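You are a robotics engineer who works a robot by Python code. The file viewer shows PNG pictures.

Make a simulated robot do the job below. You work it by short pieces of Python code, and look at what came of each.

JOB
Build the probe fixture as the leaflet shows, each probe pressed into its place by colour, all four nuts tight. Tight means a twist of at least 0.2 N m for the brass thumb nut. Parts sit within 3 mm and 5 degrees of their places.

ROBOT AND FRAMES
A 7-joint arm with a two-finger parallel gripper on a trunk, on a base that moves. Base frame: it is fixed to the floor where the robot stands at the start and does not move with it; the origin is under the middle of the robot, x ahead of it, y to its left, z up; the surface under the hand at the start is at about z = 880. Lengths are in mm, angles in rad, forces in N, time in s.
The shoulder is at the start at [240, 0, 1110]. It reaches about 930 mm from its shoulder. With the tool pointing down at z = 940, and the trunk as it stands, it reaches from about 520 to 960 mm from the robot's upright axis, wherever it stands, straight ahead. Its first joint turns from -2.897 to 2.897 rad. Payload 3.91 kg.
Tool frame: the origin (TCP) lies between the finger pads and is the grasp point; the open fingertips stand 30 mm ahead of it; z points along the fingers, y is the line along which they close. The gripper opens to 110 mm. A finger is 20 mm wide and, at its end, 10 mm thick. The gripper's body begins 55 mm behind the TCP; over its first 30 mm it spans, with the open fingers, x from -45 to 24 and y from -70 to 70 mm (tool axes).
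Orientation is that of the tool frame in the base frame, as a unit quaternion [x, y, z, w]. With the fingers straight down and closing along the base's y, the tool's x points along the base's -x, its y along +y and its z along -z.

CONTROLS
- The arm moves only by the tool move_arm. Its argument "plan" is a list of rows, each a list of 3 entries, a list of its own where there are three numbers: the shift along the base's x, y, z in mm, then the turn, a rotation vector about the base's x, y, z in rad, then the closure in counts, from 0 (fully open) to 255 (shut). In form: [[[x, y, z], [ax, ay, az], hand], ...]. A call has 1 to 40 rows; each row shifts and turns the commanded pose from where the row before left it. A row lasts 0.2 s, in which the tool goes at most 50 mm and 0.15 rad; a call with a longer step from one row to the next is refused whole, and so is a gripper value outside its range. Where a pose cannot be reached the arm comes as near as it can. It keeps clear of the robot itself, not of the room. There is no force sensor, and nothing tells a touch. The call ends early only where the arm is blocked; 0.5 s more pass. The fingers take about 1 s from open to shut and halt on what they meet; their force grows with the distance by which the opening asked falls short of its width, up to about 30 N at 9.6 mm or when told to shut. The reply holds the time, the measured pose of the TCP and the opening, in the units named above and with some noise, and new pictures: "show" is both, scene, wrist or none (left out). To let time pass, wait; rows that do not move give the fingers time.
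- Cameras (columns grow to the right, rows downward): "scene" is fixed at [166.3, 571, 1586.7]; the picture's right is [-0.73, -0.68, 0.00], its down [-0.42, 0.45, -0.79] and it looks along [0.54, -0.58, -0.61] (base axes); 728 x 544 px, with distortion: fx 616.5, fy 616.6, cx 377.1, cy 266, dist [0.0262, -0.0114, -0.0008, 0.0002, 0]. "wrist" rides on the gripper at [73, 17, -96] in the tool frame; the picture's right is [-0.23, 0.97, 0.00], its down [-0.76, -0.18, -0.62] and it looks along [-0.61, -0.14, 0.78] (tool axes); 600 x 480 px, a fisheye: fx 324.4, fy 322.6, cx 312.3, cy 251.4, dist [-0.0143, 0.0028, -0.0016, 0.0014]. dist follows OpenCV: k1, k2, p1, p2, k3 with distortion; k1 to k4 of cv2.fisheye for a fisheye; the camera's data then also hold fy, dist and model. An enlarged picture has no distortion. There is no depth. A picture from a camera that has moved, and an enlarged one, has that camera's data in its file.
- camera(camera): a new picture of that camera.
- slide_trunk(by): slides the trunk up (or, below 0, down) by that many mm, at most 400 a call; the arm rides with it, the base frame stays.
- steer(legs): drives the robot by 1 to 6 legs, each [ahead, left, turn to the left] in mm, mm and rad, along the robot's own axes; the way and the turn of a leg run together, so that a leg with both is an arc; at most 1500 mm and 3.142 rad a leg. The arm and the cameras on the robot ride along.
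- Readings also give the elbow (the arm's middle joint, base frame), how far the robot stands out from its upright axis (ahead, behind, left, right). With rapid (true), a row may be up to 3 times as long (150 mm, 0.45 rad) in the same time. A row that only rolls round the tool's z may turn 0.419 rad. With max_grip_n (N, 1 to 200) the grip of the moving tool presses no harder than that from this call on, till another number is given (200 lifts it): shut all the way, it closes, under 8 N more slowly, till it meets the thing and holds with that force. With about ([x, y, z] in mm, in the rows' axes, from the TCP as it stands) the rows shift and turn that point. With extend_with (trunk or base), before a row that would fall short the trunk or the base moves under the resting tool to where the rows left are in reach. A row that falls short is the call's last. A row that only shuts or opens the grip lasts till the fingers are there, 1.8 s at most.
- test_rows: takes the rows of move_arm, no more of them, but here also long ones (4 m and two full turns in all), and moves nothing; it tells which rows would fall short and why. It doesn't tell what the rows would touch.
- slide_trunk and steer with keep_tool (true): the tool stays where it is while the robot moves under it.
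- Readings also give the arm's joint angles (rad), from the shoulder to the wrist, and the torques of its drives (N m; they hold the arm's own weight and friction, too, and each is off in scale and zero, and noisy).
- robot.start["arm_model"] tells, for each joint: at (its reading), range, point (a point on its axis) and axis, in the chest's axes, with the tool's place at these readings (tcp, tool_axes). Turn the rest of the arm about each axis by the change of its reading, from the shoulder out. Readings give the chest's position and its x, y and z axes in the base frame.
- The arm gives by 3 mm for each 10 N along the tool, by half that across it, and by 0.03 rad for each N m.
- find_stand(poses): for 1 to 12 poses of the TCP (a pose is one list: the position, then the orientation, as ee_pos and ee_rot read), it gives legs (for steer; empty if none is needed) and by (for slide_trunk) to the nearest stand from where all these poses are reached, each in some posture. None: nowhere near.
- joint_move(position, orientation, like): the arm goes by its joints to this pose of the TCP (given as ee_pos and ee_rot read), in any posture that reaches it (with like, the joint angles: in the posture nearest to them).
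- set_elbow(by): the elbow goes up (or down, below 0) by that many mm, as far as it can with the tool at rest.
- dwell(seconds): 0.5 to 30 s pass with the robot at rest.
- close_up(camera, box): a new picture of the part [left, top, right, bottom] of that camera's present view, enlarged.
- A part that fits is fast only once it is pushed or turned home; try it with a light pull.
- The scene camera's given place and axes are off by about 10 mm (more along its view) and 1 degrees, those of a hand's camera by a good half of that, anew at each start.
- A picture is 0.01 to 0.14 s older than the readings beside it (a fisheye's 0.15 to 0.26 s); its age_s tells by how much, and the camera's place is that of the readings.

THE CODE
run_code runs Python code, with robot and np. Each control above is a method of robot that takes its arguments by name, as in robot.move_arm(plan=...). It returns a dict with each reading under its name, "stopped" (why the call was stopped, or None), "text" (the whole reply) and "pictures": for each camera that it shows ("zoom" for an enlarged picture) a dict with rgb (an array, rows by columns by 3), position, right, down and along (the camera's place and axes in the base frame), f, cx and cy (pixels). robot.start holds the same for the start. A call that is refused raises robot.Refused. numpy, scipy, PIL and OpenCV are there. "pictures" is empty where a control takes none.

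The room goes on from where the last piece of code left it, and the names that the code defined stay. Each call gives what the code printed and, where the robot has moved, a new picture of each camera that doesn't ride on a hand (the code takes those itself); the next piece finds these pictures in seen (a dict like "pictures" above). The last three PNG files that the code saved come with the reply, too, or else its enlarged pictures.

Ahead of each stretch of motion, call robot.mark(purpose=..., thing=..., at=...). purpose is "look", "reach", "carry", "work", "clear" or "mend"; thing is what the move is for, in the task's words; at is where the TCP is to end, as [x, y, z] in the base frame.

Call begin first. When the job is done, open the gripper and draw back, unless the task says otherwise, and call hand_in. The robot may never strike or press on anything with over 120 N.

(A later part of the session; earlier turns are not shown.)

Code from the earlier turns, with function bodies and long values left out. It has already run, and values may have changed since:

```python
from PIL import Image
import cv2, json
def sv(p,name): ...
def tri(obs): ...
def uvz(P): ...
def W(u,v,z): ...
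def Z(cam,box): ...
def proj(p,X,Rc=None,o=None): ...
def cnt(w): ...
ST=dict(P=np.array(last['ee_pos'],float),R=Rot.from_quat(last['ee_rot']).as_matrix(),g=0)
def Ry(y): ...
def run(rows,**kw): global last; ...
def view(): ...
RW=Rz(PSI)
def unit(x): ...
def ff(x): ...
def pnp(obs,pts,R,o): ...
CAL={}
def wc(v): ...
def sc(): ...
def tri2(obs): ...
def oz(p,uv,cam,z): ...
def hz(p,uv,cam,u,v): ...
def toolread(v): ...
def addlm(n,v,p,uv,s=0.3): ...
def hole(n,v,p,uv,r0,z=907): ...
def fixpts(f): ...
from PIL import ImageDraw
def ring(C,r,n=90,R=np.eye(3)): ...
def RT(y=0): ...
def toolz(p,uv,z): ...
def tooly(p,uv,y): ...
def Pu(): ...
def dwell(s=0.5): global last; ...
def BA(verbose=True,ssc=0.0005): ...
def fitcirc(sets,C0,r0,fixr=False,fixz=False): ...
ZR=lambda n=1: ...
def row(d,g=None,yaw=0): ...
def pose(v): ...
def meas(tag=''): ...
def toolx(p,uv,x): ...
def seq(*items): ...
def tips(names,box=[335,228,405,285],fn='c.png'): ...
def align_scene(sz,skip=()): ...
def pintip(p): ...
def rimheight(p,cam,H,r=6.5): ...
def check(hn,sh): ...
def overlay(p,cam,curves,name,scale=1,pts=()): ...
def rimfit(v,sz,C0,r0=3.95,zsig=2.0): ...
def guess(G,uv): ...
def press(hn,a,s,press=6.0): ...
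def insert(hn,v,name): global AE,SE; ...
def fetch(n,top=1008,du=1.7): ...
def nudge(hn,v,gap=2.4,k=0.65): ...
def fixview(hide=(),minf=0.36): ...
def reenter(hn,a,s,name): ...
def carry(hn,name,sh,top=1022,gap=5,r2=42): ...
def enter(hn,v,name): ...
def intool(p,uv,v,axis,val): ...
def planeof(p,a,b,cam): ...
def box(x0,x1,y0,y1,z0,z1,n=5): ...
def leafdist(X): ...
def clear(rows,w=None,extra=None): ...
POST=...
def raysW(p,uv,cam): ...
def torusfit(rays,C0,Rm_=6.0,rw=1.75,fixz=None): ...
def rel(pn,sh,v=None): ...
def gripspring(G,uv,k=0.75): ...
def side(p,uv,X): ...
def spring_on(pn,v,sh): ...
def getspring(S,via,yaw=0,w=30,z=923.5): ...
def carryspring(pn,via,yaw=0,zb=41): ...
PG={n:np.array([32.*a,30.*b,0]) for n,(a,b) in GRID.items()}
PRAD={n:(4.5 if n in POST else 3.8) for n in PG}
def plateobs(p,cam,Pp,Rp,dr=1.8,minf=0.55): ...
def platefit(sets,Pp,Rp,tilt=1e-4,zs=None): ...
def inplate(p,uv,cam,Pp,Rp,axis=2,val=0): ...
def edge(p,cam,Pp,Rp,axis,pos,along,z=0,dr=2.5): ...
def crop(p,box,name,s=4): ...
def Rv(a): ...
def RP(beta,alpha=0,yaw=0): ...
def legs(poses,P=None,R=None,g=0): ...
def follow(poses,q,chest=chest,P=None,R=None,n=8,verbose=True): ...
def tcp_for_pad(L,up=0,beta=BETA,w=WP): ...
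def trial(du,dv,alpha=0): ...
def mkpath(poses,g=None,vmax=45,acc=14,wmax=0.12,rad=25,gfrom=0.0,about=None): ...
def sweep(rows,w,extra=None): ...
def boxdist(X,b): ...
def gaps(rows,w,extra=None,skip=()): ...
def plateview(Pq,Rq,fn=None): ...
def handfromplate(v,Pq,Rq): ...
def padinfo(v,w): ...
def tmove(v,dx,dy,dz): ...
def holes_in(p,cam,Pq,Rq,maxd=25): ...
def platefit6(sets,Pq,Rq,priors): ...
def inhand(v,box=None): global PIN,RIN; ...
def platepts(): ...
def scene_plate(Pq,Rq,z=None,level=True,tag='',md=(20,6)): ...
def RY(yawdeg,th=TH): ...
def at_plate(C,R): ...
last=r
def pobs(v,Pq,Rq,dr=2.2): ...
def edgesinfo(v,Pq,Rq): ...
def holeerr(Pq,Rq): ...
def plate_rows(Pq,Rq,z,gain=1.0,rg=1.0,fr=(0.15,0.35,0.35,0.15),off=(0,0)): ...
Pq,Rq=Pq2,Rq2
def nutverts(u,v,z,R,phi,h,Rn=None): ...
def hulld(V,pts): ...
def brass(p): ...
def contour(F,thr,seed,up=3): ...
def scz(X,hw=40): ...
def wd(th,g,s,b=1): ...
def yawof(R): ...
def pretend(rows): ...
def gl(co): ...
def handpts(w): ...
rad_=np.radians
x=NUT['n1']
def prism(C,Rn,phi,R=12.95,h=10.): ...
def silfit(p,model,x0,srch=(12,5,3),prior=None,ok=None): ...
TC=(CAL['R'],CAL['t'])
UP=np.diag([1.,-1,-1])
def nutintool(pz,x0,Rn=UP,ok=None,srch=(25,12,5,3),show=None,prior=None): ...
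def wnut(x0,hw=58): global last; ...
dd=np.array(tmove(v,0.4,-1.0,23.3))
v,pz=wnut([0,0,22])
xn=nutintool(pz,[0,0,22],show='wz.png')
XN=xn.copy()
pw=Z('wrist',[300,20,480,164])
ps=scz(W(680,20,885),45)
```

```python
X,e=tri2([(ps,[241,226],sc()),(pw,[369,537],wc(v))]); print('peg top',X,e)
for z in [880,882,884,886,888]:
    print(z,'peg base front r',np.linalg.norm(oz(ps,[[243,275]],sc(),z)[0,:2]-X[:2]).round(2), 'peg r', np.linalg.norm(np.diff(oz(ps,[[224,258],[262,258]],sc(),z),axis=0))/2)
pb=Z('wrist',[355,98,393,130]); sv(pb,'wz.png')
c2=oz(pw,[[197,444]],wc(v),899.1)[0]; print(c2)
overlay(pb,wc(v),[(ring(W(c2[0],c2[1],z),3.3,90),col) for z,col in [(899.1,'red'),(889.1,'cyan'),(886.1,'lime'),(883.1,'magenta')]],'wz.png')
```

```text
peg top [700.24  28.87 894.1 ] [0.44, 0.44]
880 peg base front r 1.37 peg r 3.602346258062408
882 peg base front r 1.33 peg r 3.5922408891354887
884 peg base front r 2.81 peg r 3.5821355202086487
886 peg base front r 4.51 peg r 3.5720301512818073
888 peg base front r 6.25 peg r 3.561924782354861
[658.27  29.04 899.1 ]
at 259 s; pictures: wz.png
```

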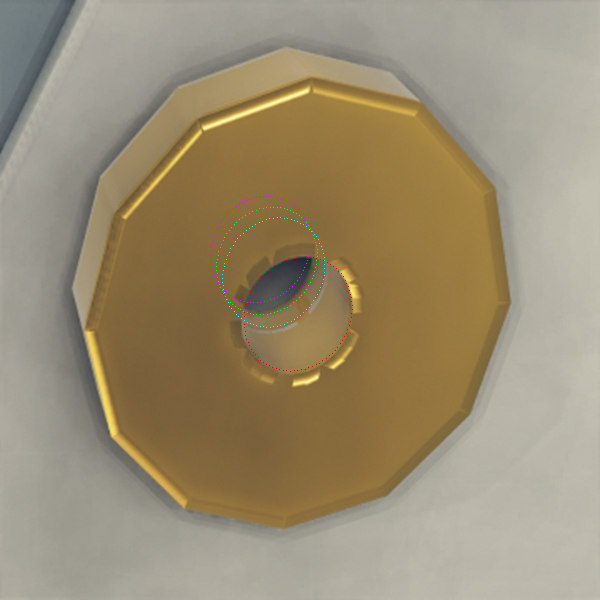

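```python
FULL={k:x_ for k,x_ in v['full'].items() if k!='rgb'}
from matplotlib.path import Path
FULL={k:x_ for k,x_ in v['full'].items() if k!='rgb'}
OCC=np.array([(0,480),(90,385),(115,320),(220,305),(245,225),(278,180),(305,165),(345,165),(375,165),(400,205),(432,275),(558,252),(600,320),(600,480)],np.float32)
def visible(P,R):
    out=[]
    for n_,x_ in PG.items():
        a=proj(FULL,Pq+Rq@x_,R@CAL['R'],P+R@CAL['t'])[0]
        if 12<a[0]<588 and 12<a[1]<470 and np.hypot(a[0]-312,a[1]-251)<315 and cv2.pointPolygonTest(OCC,(float(a[0]),float(a[1])),True)<-6: out.append(n_)
    return out
for n_ in ['FL','FR','BR','BL']:
    print(n_,uvz(POST[n_]),'scene az',np.degrees(np.arctan2(*(uvz(CAL['os']-POST[n_])[[1,0]]))).round())
    print('  holes',[(y_,len(visible(POST[n_]+[0,0,96],RT(rad_(y_))))) for y_ in range(50,-311,-20)])
    print('  leaf',[(y_,int(leafdist((POST[n_]+[0,0,79]+handpts(34)@RT(rad_(y_)).T)@RW)[0])) for y_ in range(50,-311,-10)] if n_[1]=='L' else '')
```

```text
FL [ 733.27 -148.01  909.57] scene az 124.0
  holes [(50, 11), (30, 11), (10, 11), (-10, 6), (-30, 1), (-50, 1), (-70, 2), (-90, 3), (-110, 5), (-130, 10), (-150, 11), (-170, 11), (-190, 9), (-210, 6), (-230, 4), (-250, 5), (-270, 6), (-290, 9), (-310, 11)]
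  leaf [(50, 60), (40, 56), (30, 52), (20, 49), (10, 46), (0, 45), (-10, 45), (-20, 45), (-30, 45), (-40, 45), (-50, 45), (-60, 47), (-70, 44), (-80, 45), (-90, 50), (-100, 41), (-110, 27), (-120, 16), (-130, 15), (-140, 18), (-150, 19), (-160, 29), (-170, 45), (-180, 45), (-190, 45), (-200, 45), (-210, 45), (-220, 45), (-230, 45), (-240, 47), (-250, 44), (-260, 46), (-270, 50), (-280, 58), (-290, 64), (-300, 63), (-310, 60)]
FR [ 732.75 -344.01  909.57] scene az 117.0
  holes [(50, 0), (30, 2), (10, 6), (-10, 10), (-30, 9), (-50, 10), (-70, 6), (-90, 6), (-110, 5), (-130, 6), (-150, 9), (-170, 13), (-190, 14), (-210, 12), (-230, 8), (-250, 3), (-270, 2), (-290, 1), (-310, 0)]
  leaf 
BR [ 816.75 -344.23  909.57] scene az 122.0
  holes [(50, 10), (30, 11), (10, 10), (-10, 8), (-30, 6), (-50, 5), (-70, 6), (-90, 8), (-110, 9), (-130, 11), (-150, 11), (-170, 11), (-190, 6), (-210, 1), (-230, 1), (-250, 2), (-270, 3), (-290, 6), (-310, 10)]
  leaf 
BL [ 817.27 -148.23  909.57] scene az 129.0
  holes [(50, 6), (30, 9), (10, 12), (-10, 14), (-30, 12), (-50, 8), (-70, 3), (-90, 2), (-110, 1), (-130, 0), (-150, 2), (-170, 6), (-190, 10), (-210, 9), (-230, 9), (-250, 6), (-270, 5), (-290, 5), (-310, 6)]
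  leaf [(50, 23), (40, 18), (30, 10), (20, 8), (10, 9), (0, 13), (-10, 12), (-20, 9), (-30, 8), (-40, 10), (-50, 14), (-60, 12), (-70, 2), (-80, -5), (-90, -16), (-100, -26), (-110, -22), (-120, -22), (-130, -13), (-140, -1), (-150, 10), (-160, 8), (-170, 9), (-180, 13), (-190, 12), (-200, 9), (-210, 8), (-220, 10), (-230, 14), (-240, 19), (-250, 23), (-260, 21), (-270, 22), (-280, 23), (-290, 22), (-300, 21), (-310, 23)]
at 259 s; pictures: none, as the robot has not moved
```

```python
def tgt(post,y,zbot,xn,bias=np.array([0.3,-0.4,1.3])):
    R=RT(rad_(y)); X=uvz(POST[post]); return np.array([X[0],X[1],zbot+14])-uvz(R@xn[:3])+bias,R
T,Rr=tgt('FL',10,969,XN); print(T)
rows=mkpath([(np.array([660,-35,992.]),RT(rad_(-38))),(np.array([700,-105,1022.]),RT(rad_(-12))),(T+[-2,3,14],RT(rad_(8))),(T,Rr)],vmax=42,acc=11,rad=16)
NUTPTS=box(-13,13,-13,13,22,36.5,3)
print(len(rows),gaps(rows,25,NUTPTS))
r=run(rows+seq(2)); print(r["joints allow a turn about the tool's z of"])
v,pz=wnut([0,0,22]); xn=nutintool(pz,XN[:3],srch=(8,4,3),show='wz.png'); print('by reading',uvz(v['P']+v['Rt']@(xn[:3]+[0,0,14])))
print(handfromplate(v,Pq,Rq)); B=v['P']+v['Rt']@(xn[:3]+[0,0,14]); print('by plate',uvz(B),'off stud',uvz(B-POST['FL'])[:2],'tilt',uvz(v['Rt'][:,2])[:2]*1000)
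sv(v['full'],'w.png'); ps=scz(POST['FL']+[0,0,62],35); sv(ps,'z.png')
```

```text
[ 732.91 -148.45 1006.6 ]
13 ({'table': 31.4, 'plate': 16.5, 'probes': 31.6, 'pFL': 5.1}, 55.8)
t 262.5 uvz [ 733.64 -148.07 1004.6 ] err [ 0.73  0.37 -2.  ] rot mrad [-6.19  0.13 -1.1 ] w 25.0 q [1.129, 1.658, -1.356, 2.086, -1.391, 1.716, -2.335] tq [-0.18, 14.81, 9.51, -1.65, 0.07, -0.1, 0.09] 
[5.411, -0.698]
nut in tool [-0.52 -0.09 22.09] flat off deg 0.5 (145, 197, 0.34)
by reading [ 734.24 -148.27  968.51]
(10, np.float64(0.017))
by plate [ 733.52 -147.    968.88] off stud [0.25 1.01] tilt [ 1.31 -5.68]
at 263 s; pictures: scene, wz.png, w.png, z.png
```

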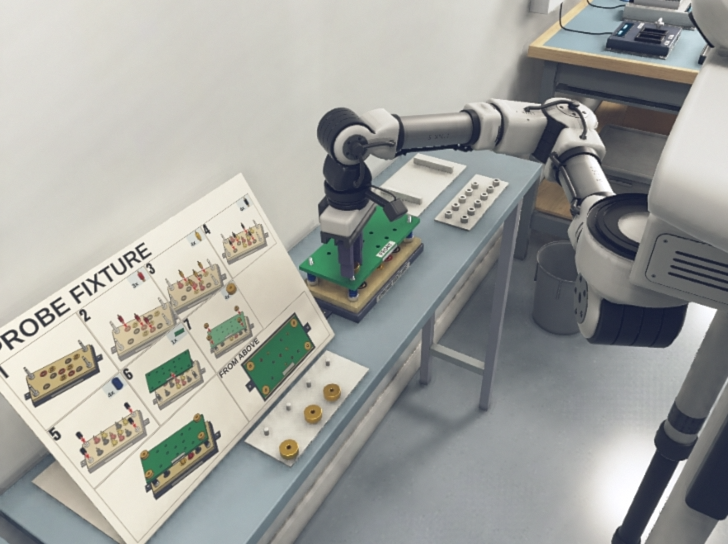

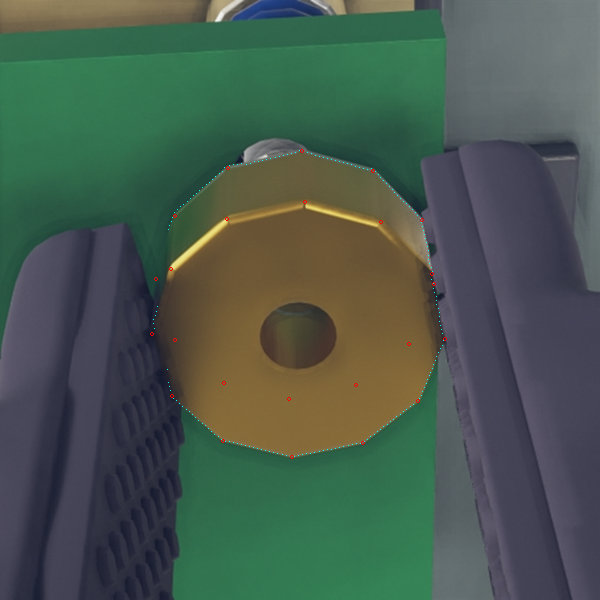

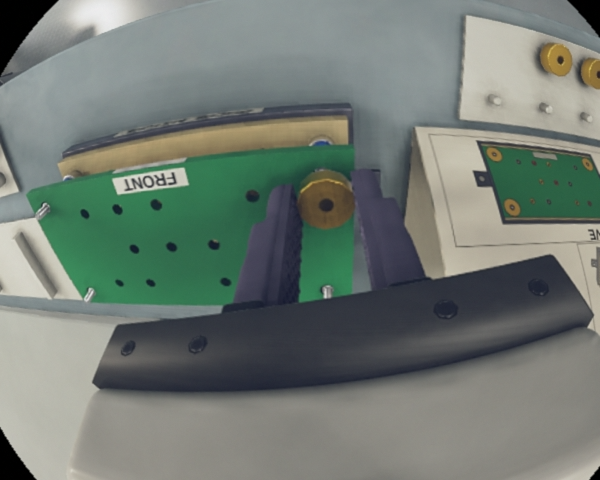

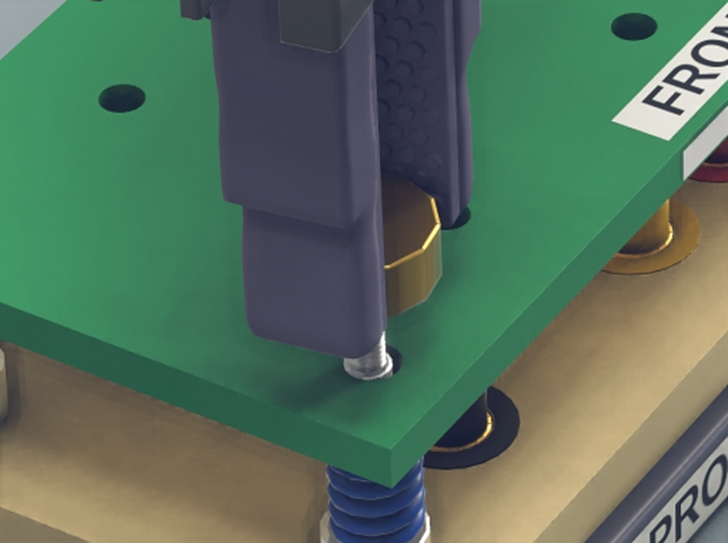

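```python
def post3(n): return [(ring(POST[n]+[0,0,44.3],4,60),'red'),(ring(POST[n]+[0,0,55.0],2.6,40),'yellow')]
pa=Z('wrist',[303,155,343,187]); overlay(pa,wc(v),post3('FL'),'wz.png')
a=proj(v['full'],POST['BL']+[0,0,50],*wc(v))[0]; pa=Z('wrist',[a[0]-20,a[1]-16,a[0]+20,a[1]+16]); overlay(pa,wc(v),post3('BL'),'w.png')
Vn=v['P']+prism(xn[:3],UP,xn[3])@v['Rt'].T
overlay(ps,sc(),post3('FL'),'z.png',2,[(X,'cyan') for X in Vn]); print(PRAD)
```

```text
{'Y1': 3.8, 'K1': 3.8, 'Y2': 3.8, 'K2': 3.8, 'R1': 3.8, 'R2': 3.8, 'Y3': 3.8, 'K3': 3.8, 'K4': 3.8, 'R3': 3.8, 'Y4': 3.8, 'BR': 4.5, 'FR': 4.5, 'BL': 4.5, 'FL': 4.5}
at 263 s; pictures: wz.png, w.png, z.png
```

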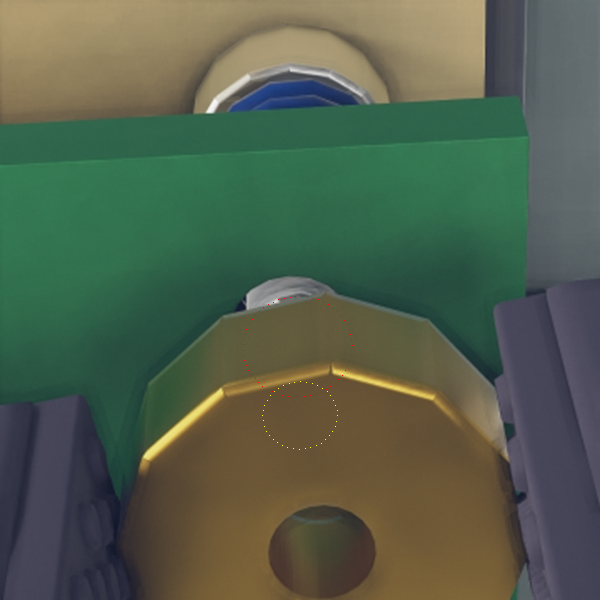

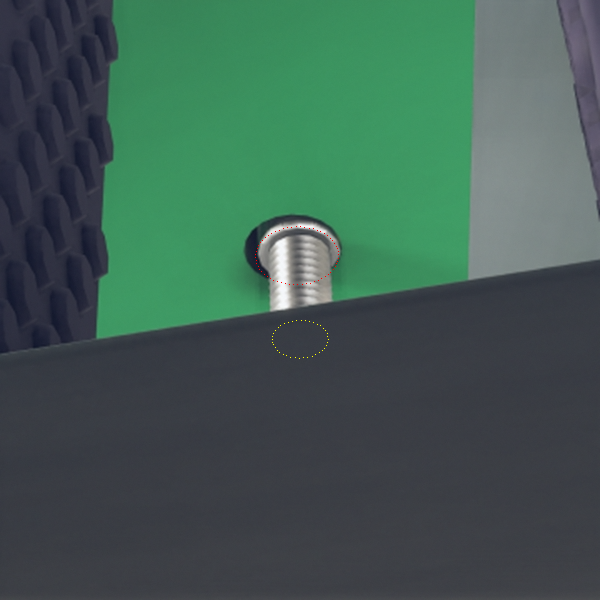

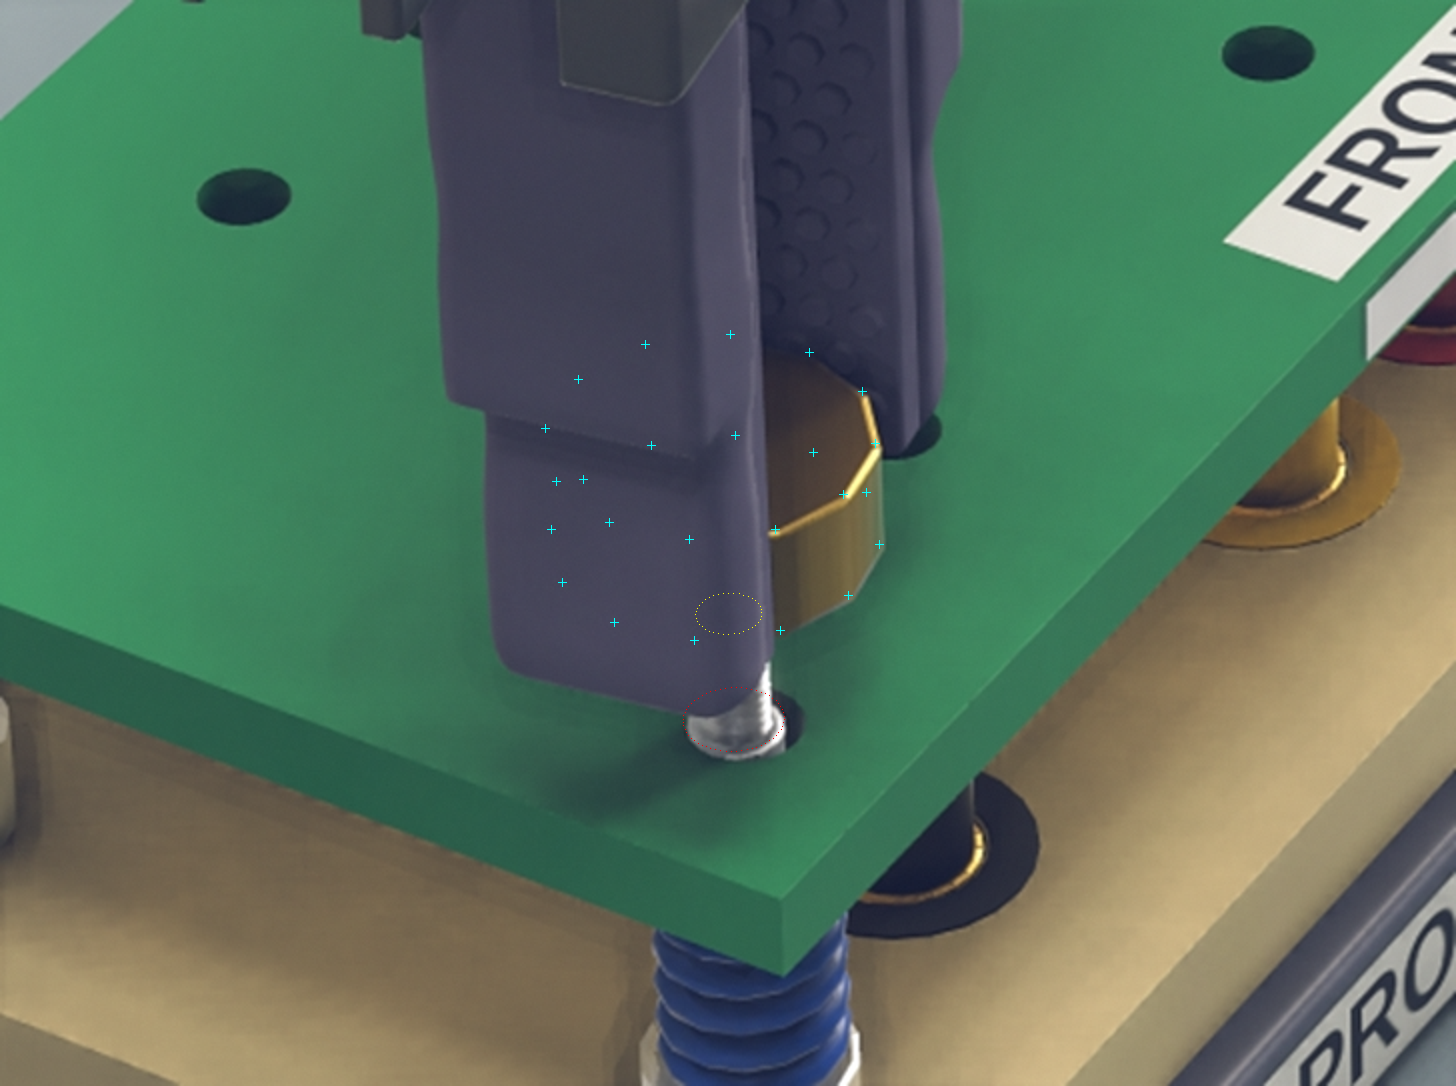

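```python
def where(post,xn0,fit=True,show=None):
    "nut's lower end against the stud, by the plate's holes"
    v,pz=wnut(xn0[:3]); xn=nutintool(pz,xn0[:3],srch=(8,4,3),show=show) if fit else xn0
    q=handfromplate(v,Pq,Rq); B=v['P']+v['Rt']@(xn[:3]+[0,0,14]); e=uvz(B-POST[post]); e[2]=B[2]
    print(q,'nut end off stud',e,'tilt',uvz(v['Rt'][:,2])[:2]*1000,'cmd-true',Pu()-uvz(v['P'])); return v,xn,e
XN=(XN+xn)/2
r=run(seq((-0.2,-0.8,-1.2),(0,0,-1.3),3))
v,xn,e=where('FL',XN,show='wz.png')
```

```text
t 263.6 uvz [ 733.1  -148.67 1004.1 ] err [0.39 0.58 0.  ] rot mrad [-6.19  0.13 -1.1 ] w 25.0 q [1.133, 1.656, -1.358, 2.089, -1.395, 1.714, -2.335] tq [-0.74, 14.26, 9.5, -1.61, -0.07, -0.05, 0.02] 
nut in tool [-0.19 -0.09 21.65] flat off deg 0.5 (145, 197, 0.33)
(10, np.float64(0.014)) nut end off stud [ -0.97   0.05 967.38] tilt [ 1.92 -4.91] cmd-true [ 0.69 -1.52  1.08]
at 264 s; pictures: scene, wz.png
```

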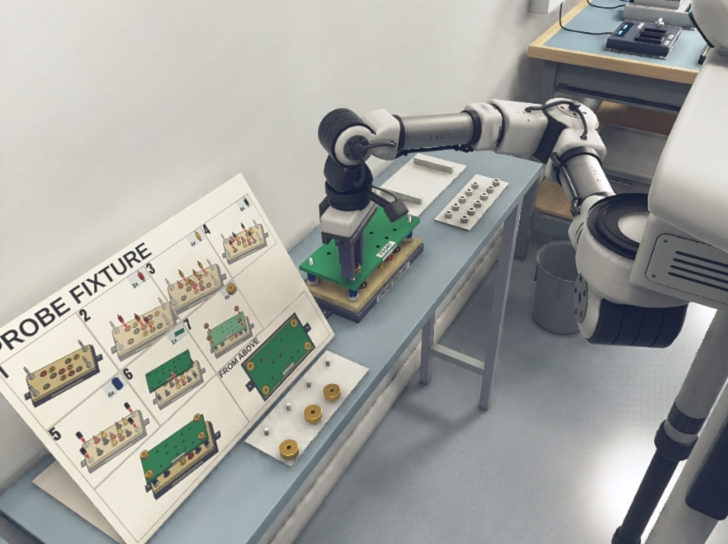

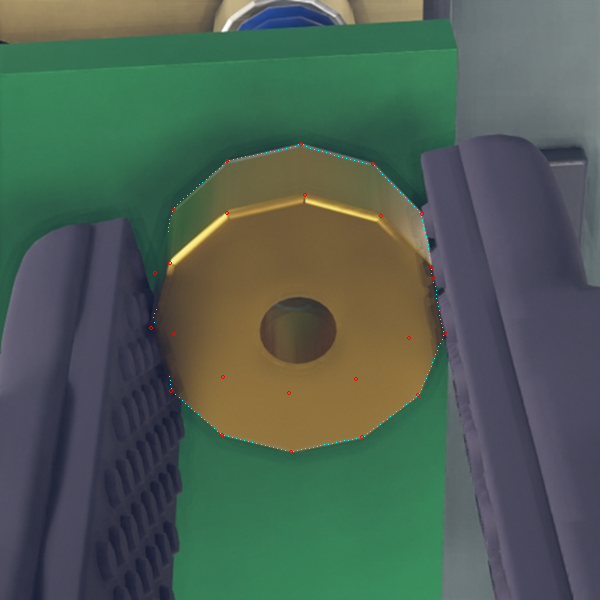

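```python
XN=np.array([-0.58,-0.08,22.2,XN[3]])
r=run(seq((0.5,0,-0.8),(0,0,-1.2),(0,0,-1.2),3))
v,xn,e=where('FL',XN,fit=False)
ps=scz(POST['FL']+[0,0,58],35); sv(ps,'z.png')
```

```text
t 264.9 uvz [ 733.31 -148.62 1000.5 ] err [ 0.1   0.63 -0.4 ] rot mrad [-6.19  0.13 -1.1 ] w 25.0 q [1.131, 1.653, -1.363, 2.086, -1.4, 1.71, -2.337] tq [-0.34, 13.73, 9.19, -1.1, -0.08, -0.03, 0.03] 
(7, np.float64(0.009)) nut end off stud [  0.93  -0.17 964.37] tilt [ 0.86 -4.91] cmd-true [-0.37 -1.22  0.33]
at 265 s; pictures: scene, z.png
```

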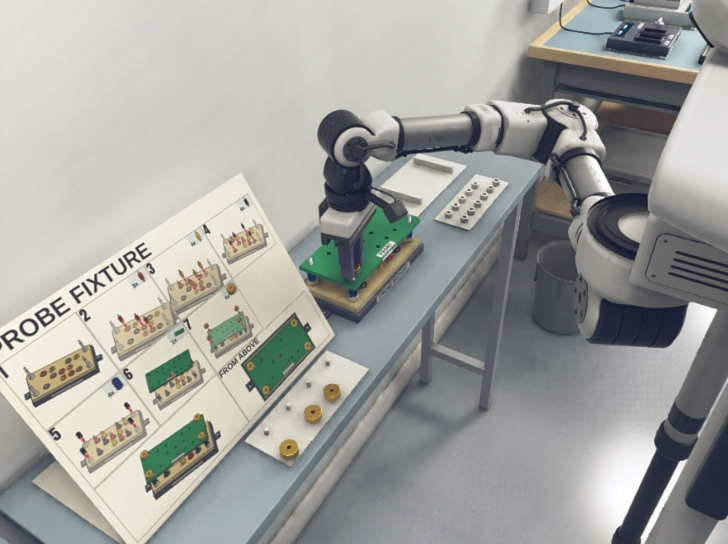

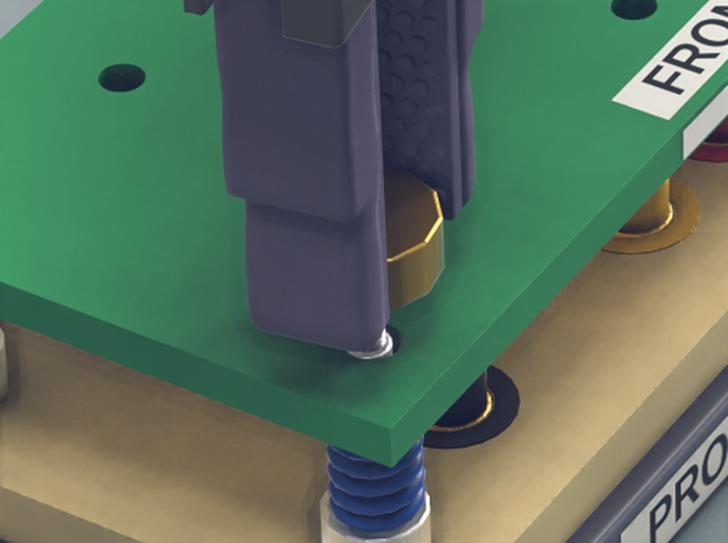

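```python
def notfinger(q,nr,I):
    c=I[int(round(np.clip(q[1]+4*nr[1],0,I.shape[0]-1))),int(round(np.clip(q[0]+4*nr[0],0,I.shape[1]-1)))]; return not(c[2]>c[1]-2 and c.max()<140)
def scnut(ps,post,z=None,z0=978,show=None,ph=None,ok=notfinger):
    "z given: fit u,v; else the nut is on the stud's axis along the view: fit side offset and z"
    X=uvz(POST[post]); a=unit(uvz(CAL['os']-POST[post])[:2]); sd=np.array([-a[1],a[0]])
    C=(lambda x:W(X[0]+x[0],X[1]+x[1],z)) if z else (lambda x:W(*(X[:2]+sd*x[0]),x[1]))
    model=lambda x:proj(ps,prism(C(x),RW,x[2]),*sc())
    out=[silfit(ps,model,[0,0 if z else z0,f_],(14,7,4,3),None,ok) for f_ in (rad_([5,15,25]) if ph is None else [ph])]; out=[o for o in out if o]
    if not out: print('no fit'); return None
    o=max(out,key=lambda o:o[1]-o[3])
    if show:
        im=Image.fromarray(ps['rgb']); dr=ImageDraw.Draw(im)
        for q in o[4]: dr.point(tuple(q),fill='cyan')
        for q in model(o[0]): dr.ellipse([q[0]-1.5,q[1]-1.5,q[0]+1.5,q[1]+1.5],outline='red')
        im.save(show)
    print('scene:','off' if z else 'side,top',o[0][:2],'phi',round(np.degrees(o[0][2])%30,1),o[1:4]); return o[0]
scnut(ps,'FL',z=e[2]+14,show='z.png'); scnut(ps,'FL')
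for i in range(2): v,xn,e=where('FL',XN,fit=False); print(list(v['pob']))
```

```text
scene: off [ 0.77 -0.66] phi 26.5 (26, 27, 0.19)
scene: side,top [ -0.28 979.15] phi 26.5 (26, 27, 0.18)
(7, np.float64(0.011)) nut end off stud [  0.93  -0.18 964.37] tilt [ 0.78 -4.83] cmd-true [-0.37 -1.22  0.33]
['Y2', 'K2', 'R1', 'R2', 'Y3', 'K3', 'K4']
(7, np.float64(0.011)) nut end off stud [  0.95  -0.18 964.33] tilt [ 0.72 -5.1 ] cmd-true [-0.4  -1.22  0.37]
['Y2', 'K2', 'R1', 'R2', 'Y3', 'K3', 'K4']
at 265 s; pictures: z.png
```

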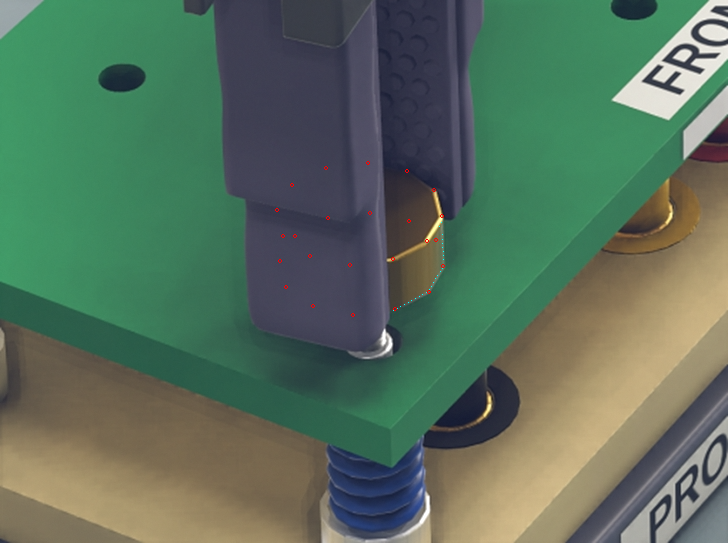

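```python
r=run(seq((-0.7,0.3,-0.2),(0,0,-1.0),3))
v,xn,e=where('FL',XN,fit=False)
ps=scz(POST['FL']+[0,0,58],35); scnut(ps,'FL',z=e[2]+14,show='z.png')
```

```text
t 266.0 uvz [ 733.48 -148.35  999.8 ] err [0.97 0.6  0.1 ] rot mrad [ 3.89  3.92 -1.09] w 25.0 q [1.134, 1.648, -1.365, 2.089, -1.398, 1.707, -2.339] tq [-0.59, 14.38, 9.33, -0.75, 0.05, 0.01, 0.01] 
(7, np.float64(0.018)) nut end off stud [ -0.3    0.17 962.44] tilt [-1.29  2.7 ] cmd-true [ 0.08 -0.99  1.06]
scene: off [-0.31 -0.49] phi 26.3 (26, 27, 0.17)
at 266 s; pictures: scene, z.png
```

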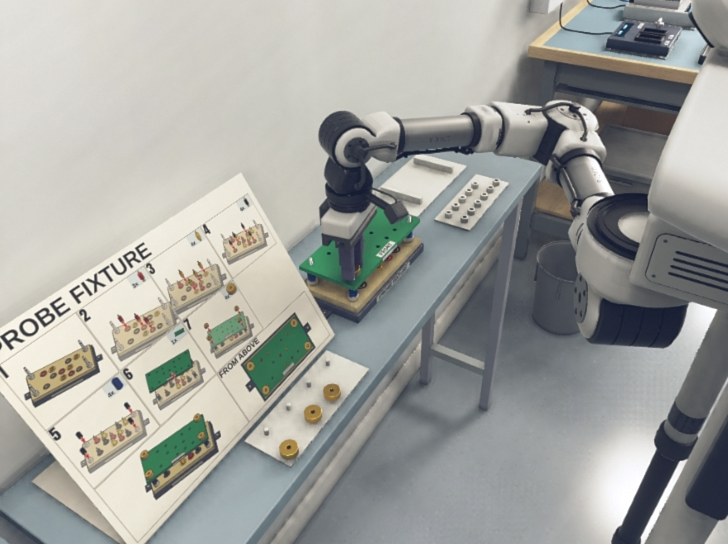

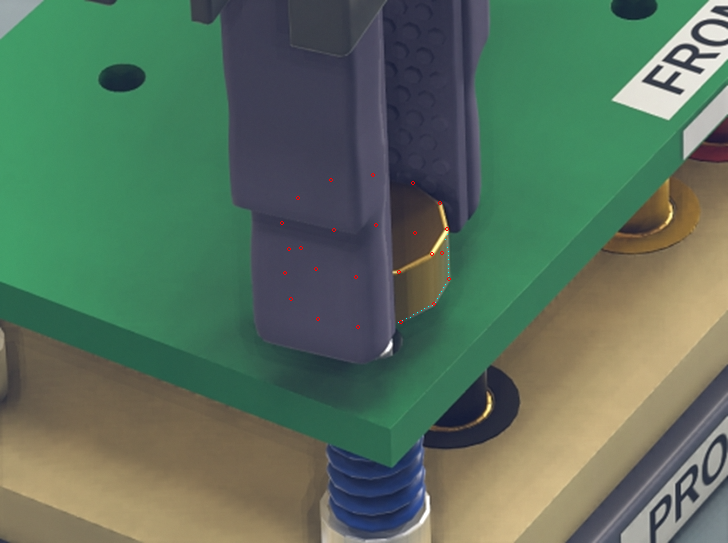

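```python
robot.mark(purpose='work',thing='brass thumb nut',at=(POST['FL']+[0,0,80]).tolist())
r=run(seq((0,0,-1.0),(0,0,-1.0),3))
v,xn,e=where('FL',XN,fit=True,show='wz.png')
ps=scz(POST['FL']+[0,0,58],35); scnut(ps,'FL',show='z.png')
```

```text
t 267.1 uvz [ 733.42 -149.05  998.4 ] err [ 0.91 -0.1   0.7 ] rot mrad [ 3.89  3.92 -1.09] w 25.0 q [1.134, 1.648, -1.368, 2.089, -1.401, 1.705, -2.339] tq [-0.03, 14.42, 9.28, -1.16, 0.02, -0.09, 0.06] 
nut in tool [-0.25 -0.08 21.72] flat off deg 0.5 (142, 195, 0.32)
(7, np.float64(0.01)) nut end off stud [ -0.26   0.23 961.55] tilt [-1.18  1.22] cmd-true [-0.28 -1.17  0.42]
scene: side,top [  0.19 975.48] phi 26.2 (24, 25, 0.15)
at 267 s; pictures: scene, wz.png, z.png
```

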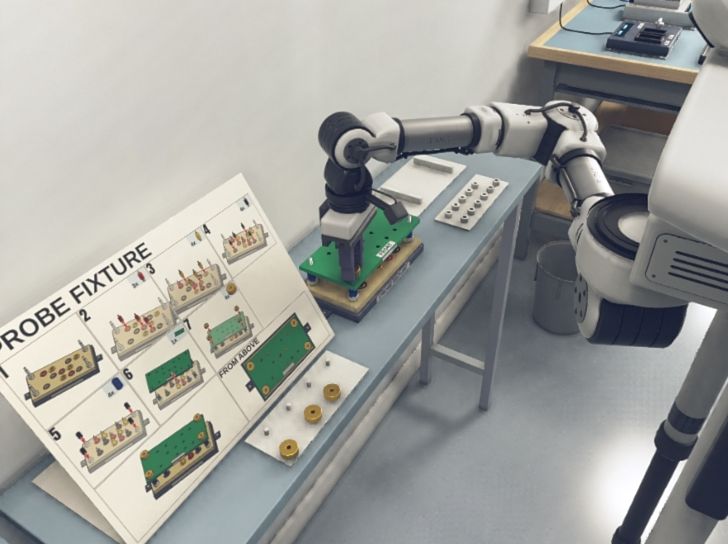

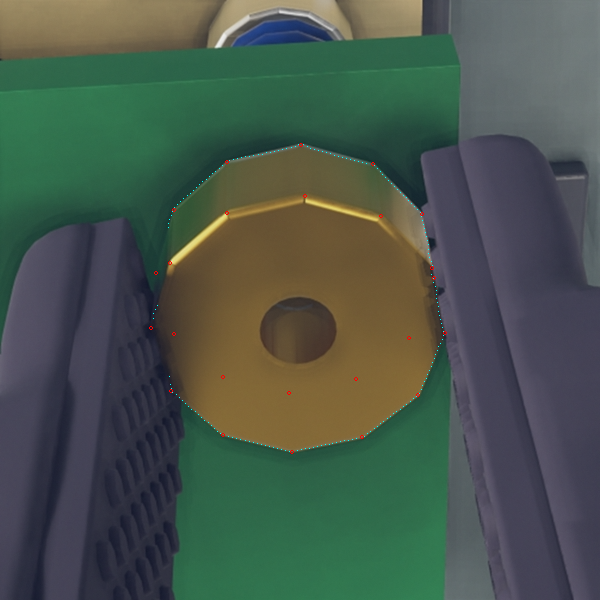

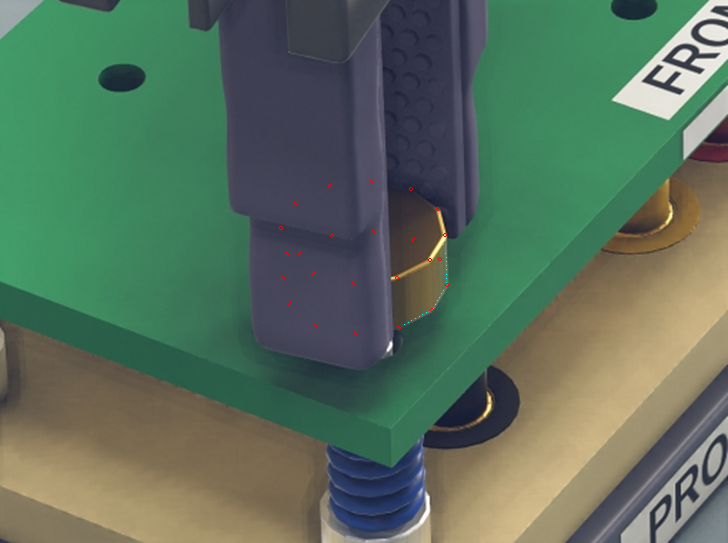

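```python
r=run(seq((0,0,-1.5),3))
v,xn,e=where('FL',XN,fit=False)
ps=scz(POST['FL']+[0,0,58],35); scnut(ps,'FL',show='z.png')
```

```text
t 268.0 uvz [ 732.6  -149.07  995.2 ] err [ 0.09 -0.13 -1.  ] rot mrad [ 3.81 -0.08 -1.09] w 25.0 q [1.138, 1.644, -1.372, 2.093, -1.407, 1.702, -2.339] tq [-0.55, 13.44, 8.86, -0.6, 0.33, 0.35, 0.1] 
(7, np.float64(0.012)) nut end off stud [  0.02   0.11 959.02] tilt [1.64 2.64] cmd-true [-0.13 -0.93  0.98]
no fit
at 268 s; pictures: scene, 1623_zoom.png, 1624_zoom.png, 1625_zoom.png
```

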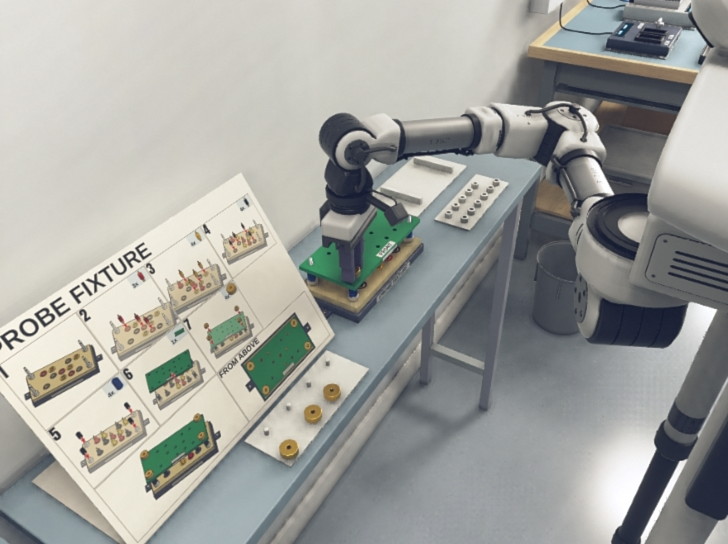

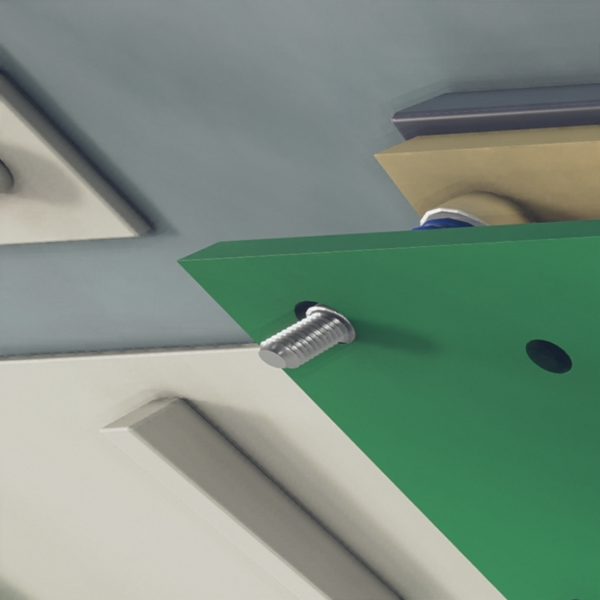

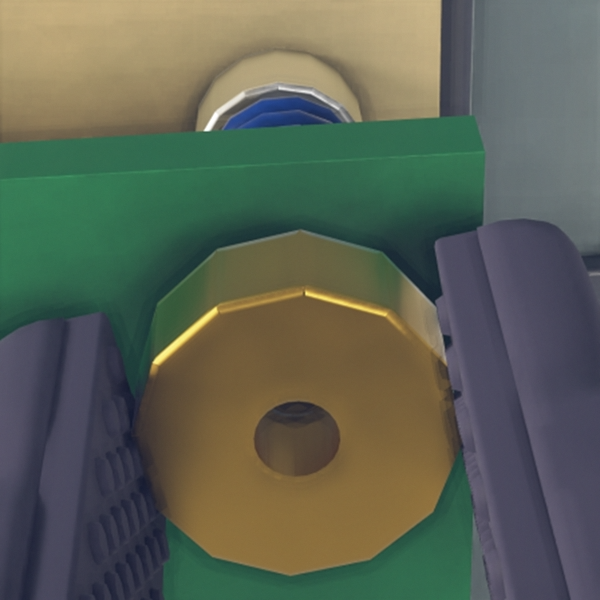

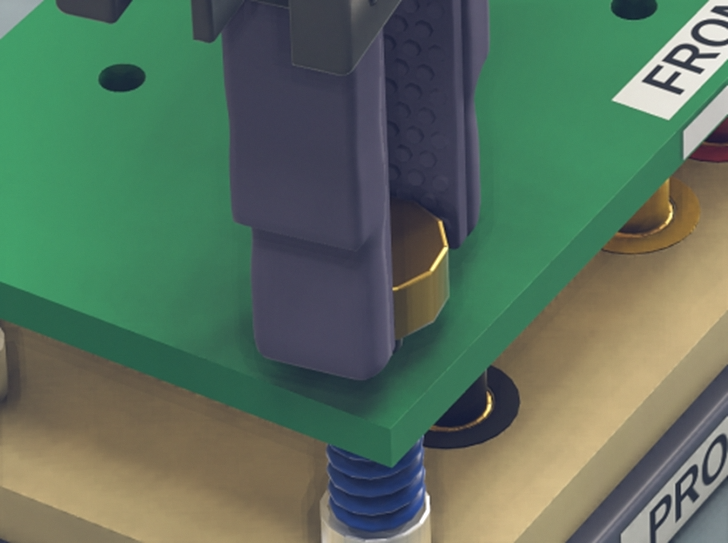

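```python
r=run(seq((0,0,-1.0),(0,0,-1.0),3))
v,xn,e=where('FL',XN,fit=False)
ps=scz(POST['FL']+[0,0,58],35); scnut(ps,'FL',z0=e[2]+14,show='z.png')
```

```text
t 269.1 uvz [ 733.32 -147.18  994.  ] err [ 0.81  1.76 -0.2 ] rot mrad [ 1.85  1.96 -1.09] w 25.0 q [1.134, 1.642, -1.374, 2.091, -1.408, 1.702, -2.339] tq [-0.37, 13.94, 7.92, -1.14, -0.01, -0.01, 0.04] 
(7, np.float64(0.009)) nut end off stud [  0.34   0.18 957.95] tilt [0.4  0.77] cmd-true [-0.5  -1.07  0.05]
scene: side,top [ -0.06 972.4 ] phi 25.9 (18, 19, 0.16)
at 269 s; pictures: scene, z.png
```

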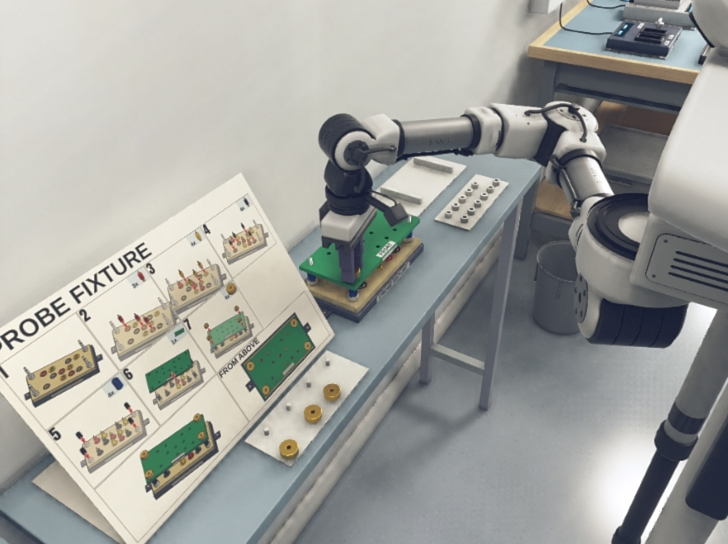

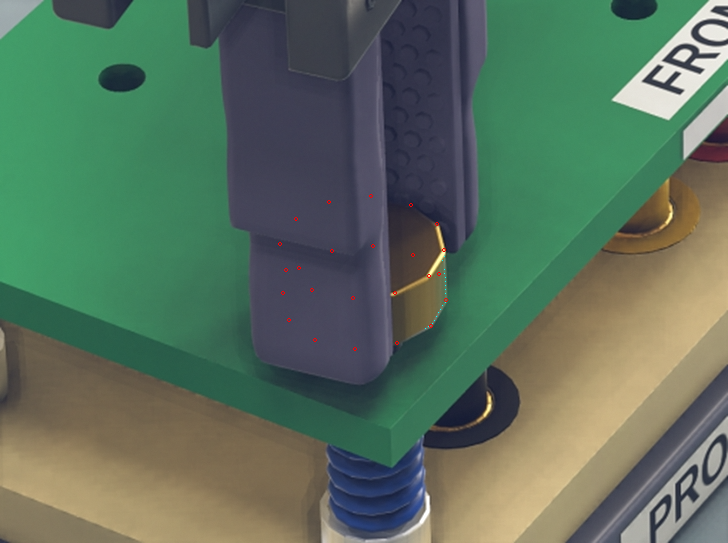

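```python
r=run(seq((0,0,-1.5),3))
v,xn,e=where('FL',XN,fit=False)
ps=scz(POST['FL']+[0,0,58],35); scnut(ps,'FL',z0=e[2]+14,show='z.png')
```

```text
t 270.0 uvz [ 733.32 -147.18  994.  ] err [0.81 1.76 1.3 ] rot mrad [ 1.85  1.96 -1.09] w 25.0 q [1.134, 1.642, -1.375, 2.091, -1.408, 1.702, -2.339] tq [-0.72, 12.88, 7.37, -0.77, 0.01, 0.01, 0.04] 
(7, np.float64(0.01)) nut end off stud [  0.35   0.18 957.92] tilt [0.78 0.59] cmd-true [-0.49 -1.07 -1.42]
scene: side,top [ -0.04 972.43] phi 25.4 (18, 19, 0.16)
at 270 s; pictures: scene, z.png
```

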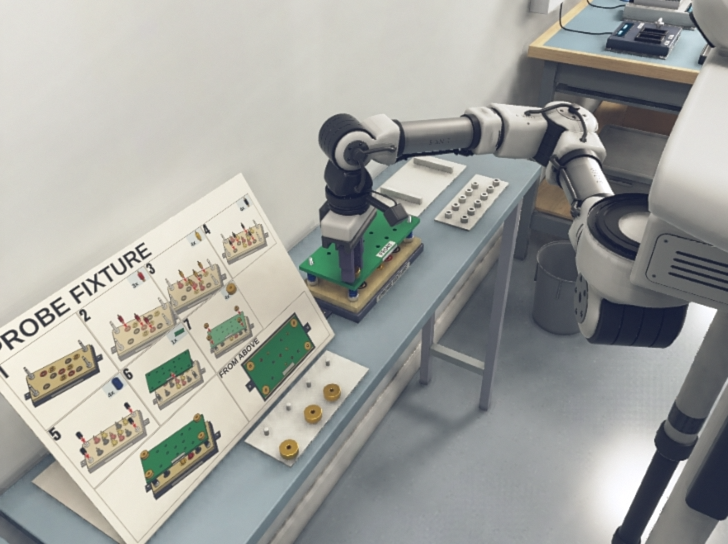

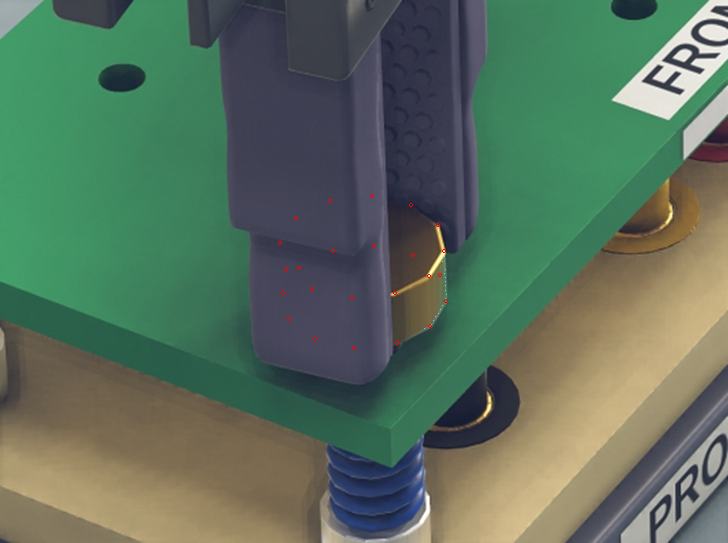

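```python
def roll(deg,g=None,wmax=0.40,acc=0.22):
    "roll rows; deg>0 = clockwise from above"
    A=abs(rad_(deg)); n=1
    while True:
        k=np.arange(n); w=np.minimum(np.minimum((k+0.7)*acc,(n-k-0.3)*acc),wmax)
        if w.sum()>=A: break
        n+=1
    w*=A/w.sum(); return [[[0,0,0],[0,0,-float(np.sign(deg)*a)],int(ST['g'] if g is None else g)] for a in w]
r=run(roll(150)+seq(2))
v,xn,e=where('FL',XN,fit=True,show='wz.png')
ps=scz(POST['FL']+[0,0,58],35); scnut(ps,'FL',z0=e[2]+14,show='z.png')
```

```text
t 272.1 uvz [ 734.54 -147.25  994.  ] err [2.03 1.7  1.3 ] rot mrad [ 1.1  -9.9   3.01] w 25.0 q [1.164, 1.854, -1.494, 2.093, -1.293, 1.491, 0.229] tq [0.32, 12.66, 5.59, -0.65, 0.57, 1.11, 0.11] 
nut in tool [-0.42 -0.07 22.01] flat off deg 0.9 (100, 138, 0.24)
(9, np.float64(0.018)) nut end off stud [ -0.22   0.05 957.81] tilt [9.87 1.32] cmd-true [-0.54 -1.17 -1.13]
scene: side,top [  0.2  972.09] phi 23.9 (21, 28, 0.23)
at 272 s; pictures: scene, wz.png, z.png
```

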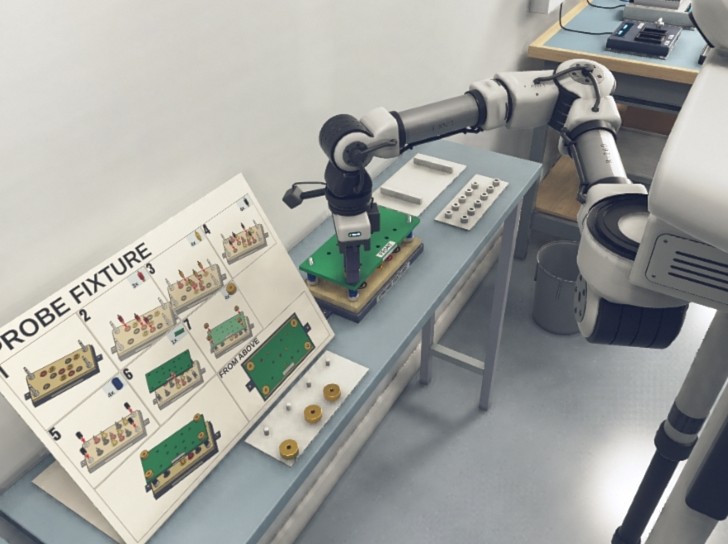

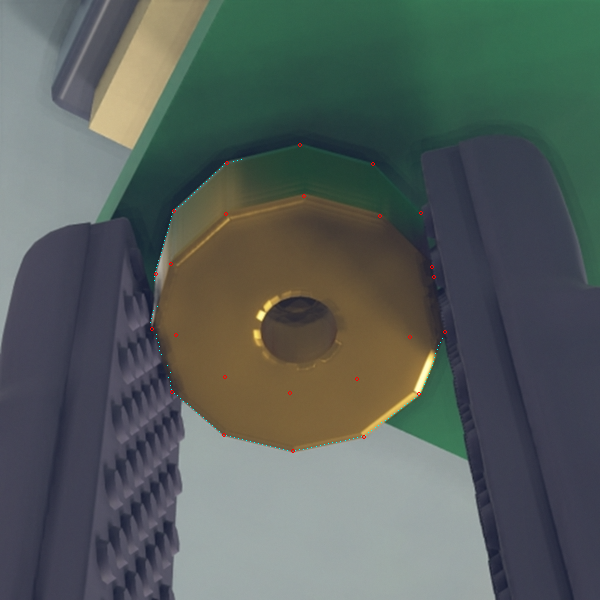

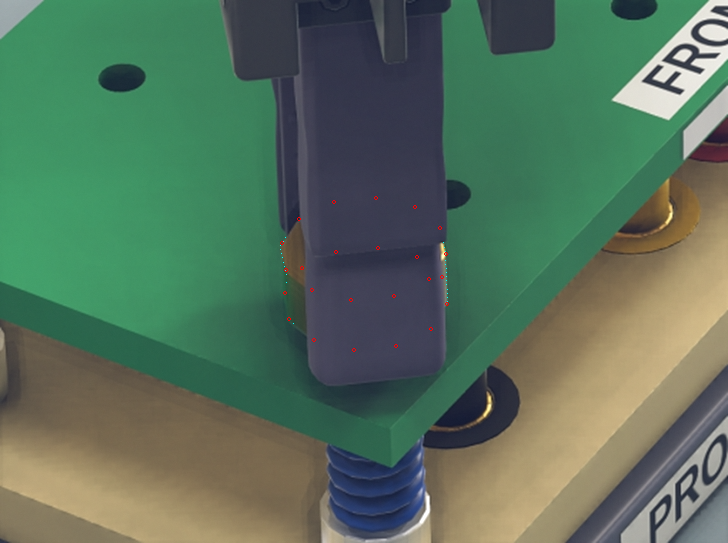

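```python
print(last["joints allow a turn about the tool's z of"])
r=run(roll(150)+seq(2)); print(last["joints allow a turn about the tool's z of"])
v,xn,e=where('FL',XN,fit=True,show='wz.png')
ps=scz(POST['FL']+[0,0,58],35); scnut(ps,'FL',z0=e[2]+14,show='z.png')
```

```text
[2.793, -3.316]
t 274.2 uvz [ 733.56 -147.95  993.6 ] err [1.05 0.99 0.9 ] rot mrad [-3.39 -4.57  4.08] w 25.0 q [1.168, 1.969, -1.559, 2.094, -1.222, 1.386, 2.813] tq [-1.08, 13.09, 7.48, -1.29, 0.7, 0.5, 0.11] 
[0.175, -5.934]
nut in tool [ 0.13 -0.07 21.25] flat off deg 1.0 (166, 192, 0.26)
(10, np.float64(0.018)) nut end off stud [ -0.08  -0.07 957.97] tilt [ 5.45 -5.82] cmd-true [-0.47 -1.22 -0.52]
no fit
at 274 s; pictures: scene, wz.png
```

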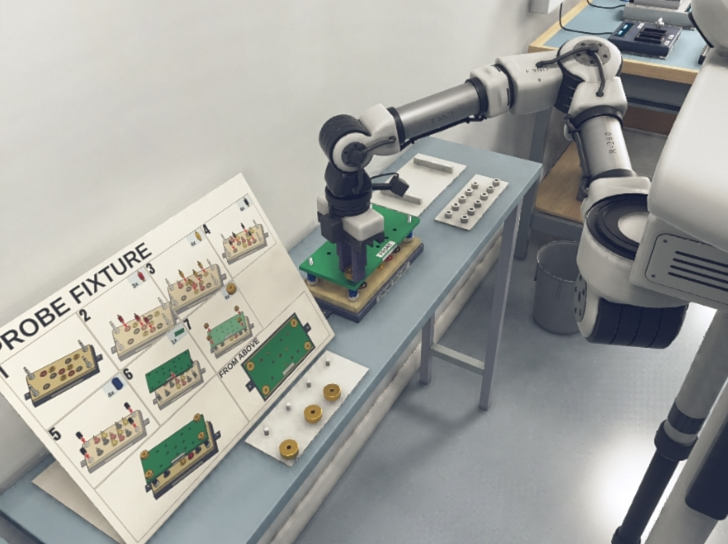

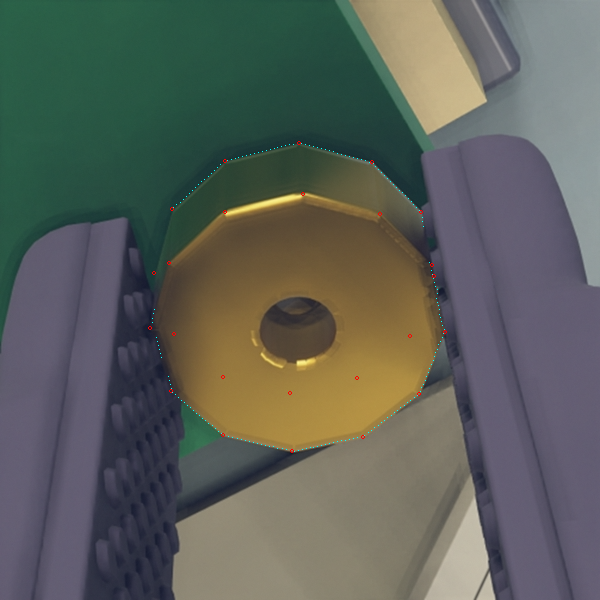

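```python
GO=cnt(35)
r=run(seq(('g',GO),(0.6,0,0))+roll(-330,GO)+[[[0,0,0],[0,0,0],GO]]*2); print(last["joints allow a turn about the tool's z of"])
v,xn,e=where('FL',[0,0,21],fit=True,show='wz.png')
ps=scz(POST['FL']+[0,0,58],35); scnut(ps,'FL',z0=e[2]+14,show='z.png')
```

```text
t 279.0 uvz [ 732.91 -149.04  992.9 ] err [-0.2  -0.09  0.2 ] rot mrad [0.33 4.08 1.22] w 34.9 q [1.133, 1.632, -1.37, 2.091, -1.414, 1.712, -2.864] tq [-0.5, 14.44, 9.23, -0.7, 0.0, -0.01, 0.02] 
[5.934, -0.175]
nut in tool [-0.35 -0.1  20.51] flat off deg 1.6 (182, 221, 0.23)
(11, np.float64(0.013)) nut end off stud [ -0.32  -0.02 958.08] tilt [-0.25  2.31] cmd-true [ 0.48 -0.69  0.1 ]
scene: side,top [  0.25 972.02] phi 26.8 (8, 13, 0.27)
at 279 s; pictures: scene, wz.png, z.png
```

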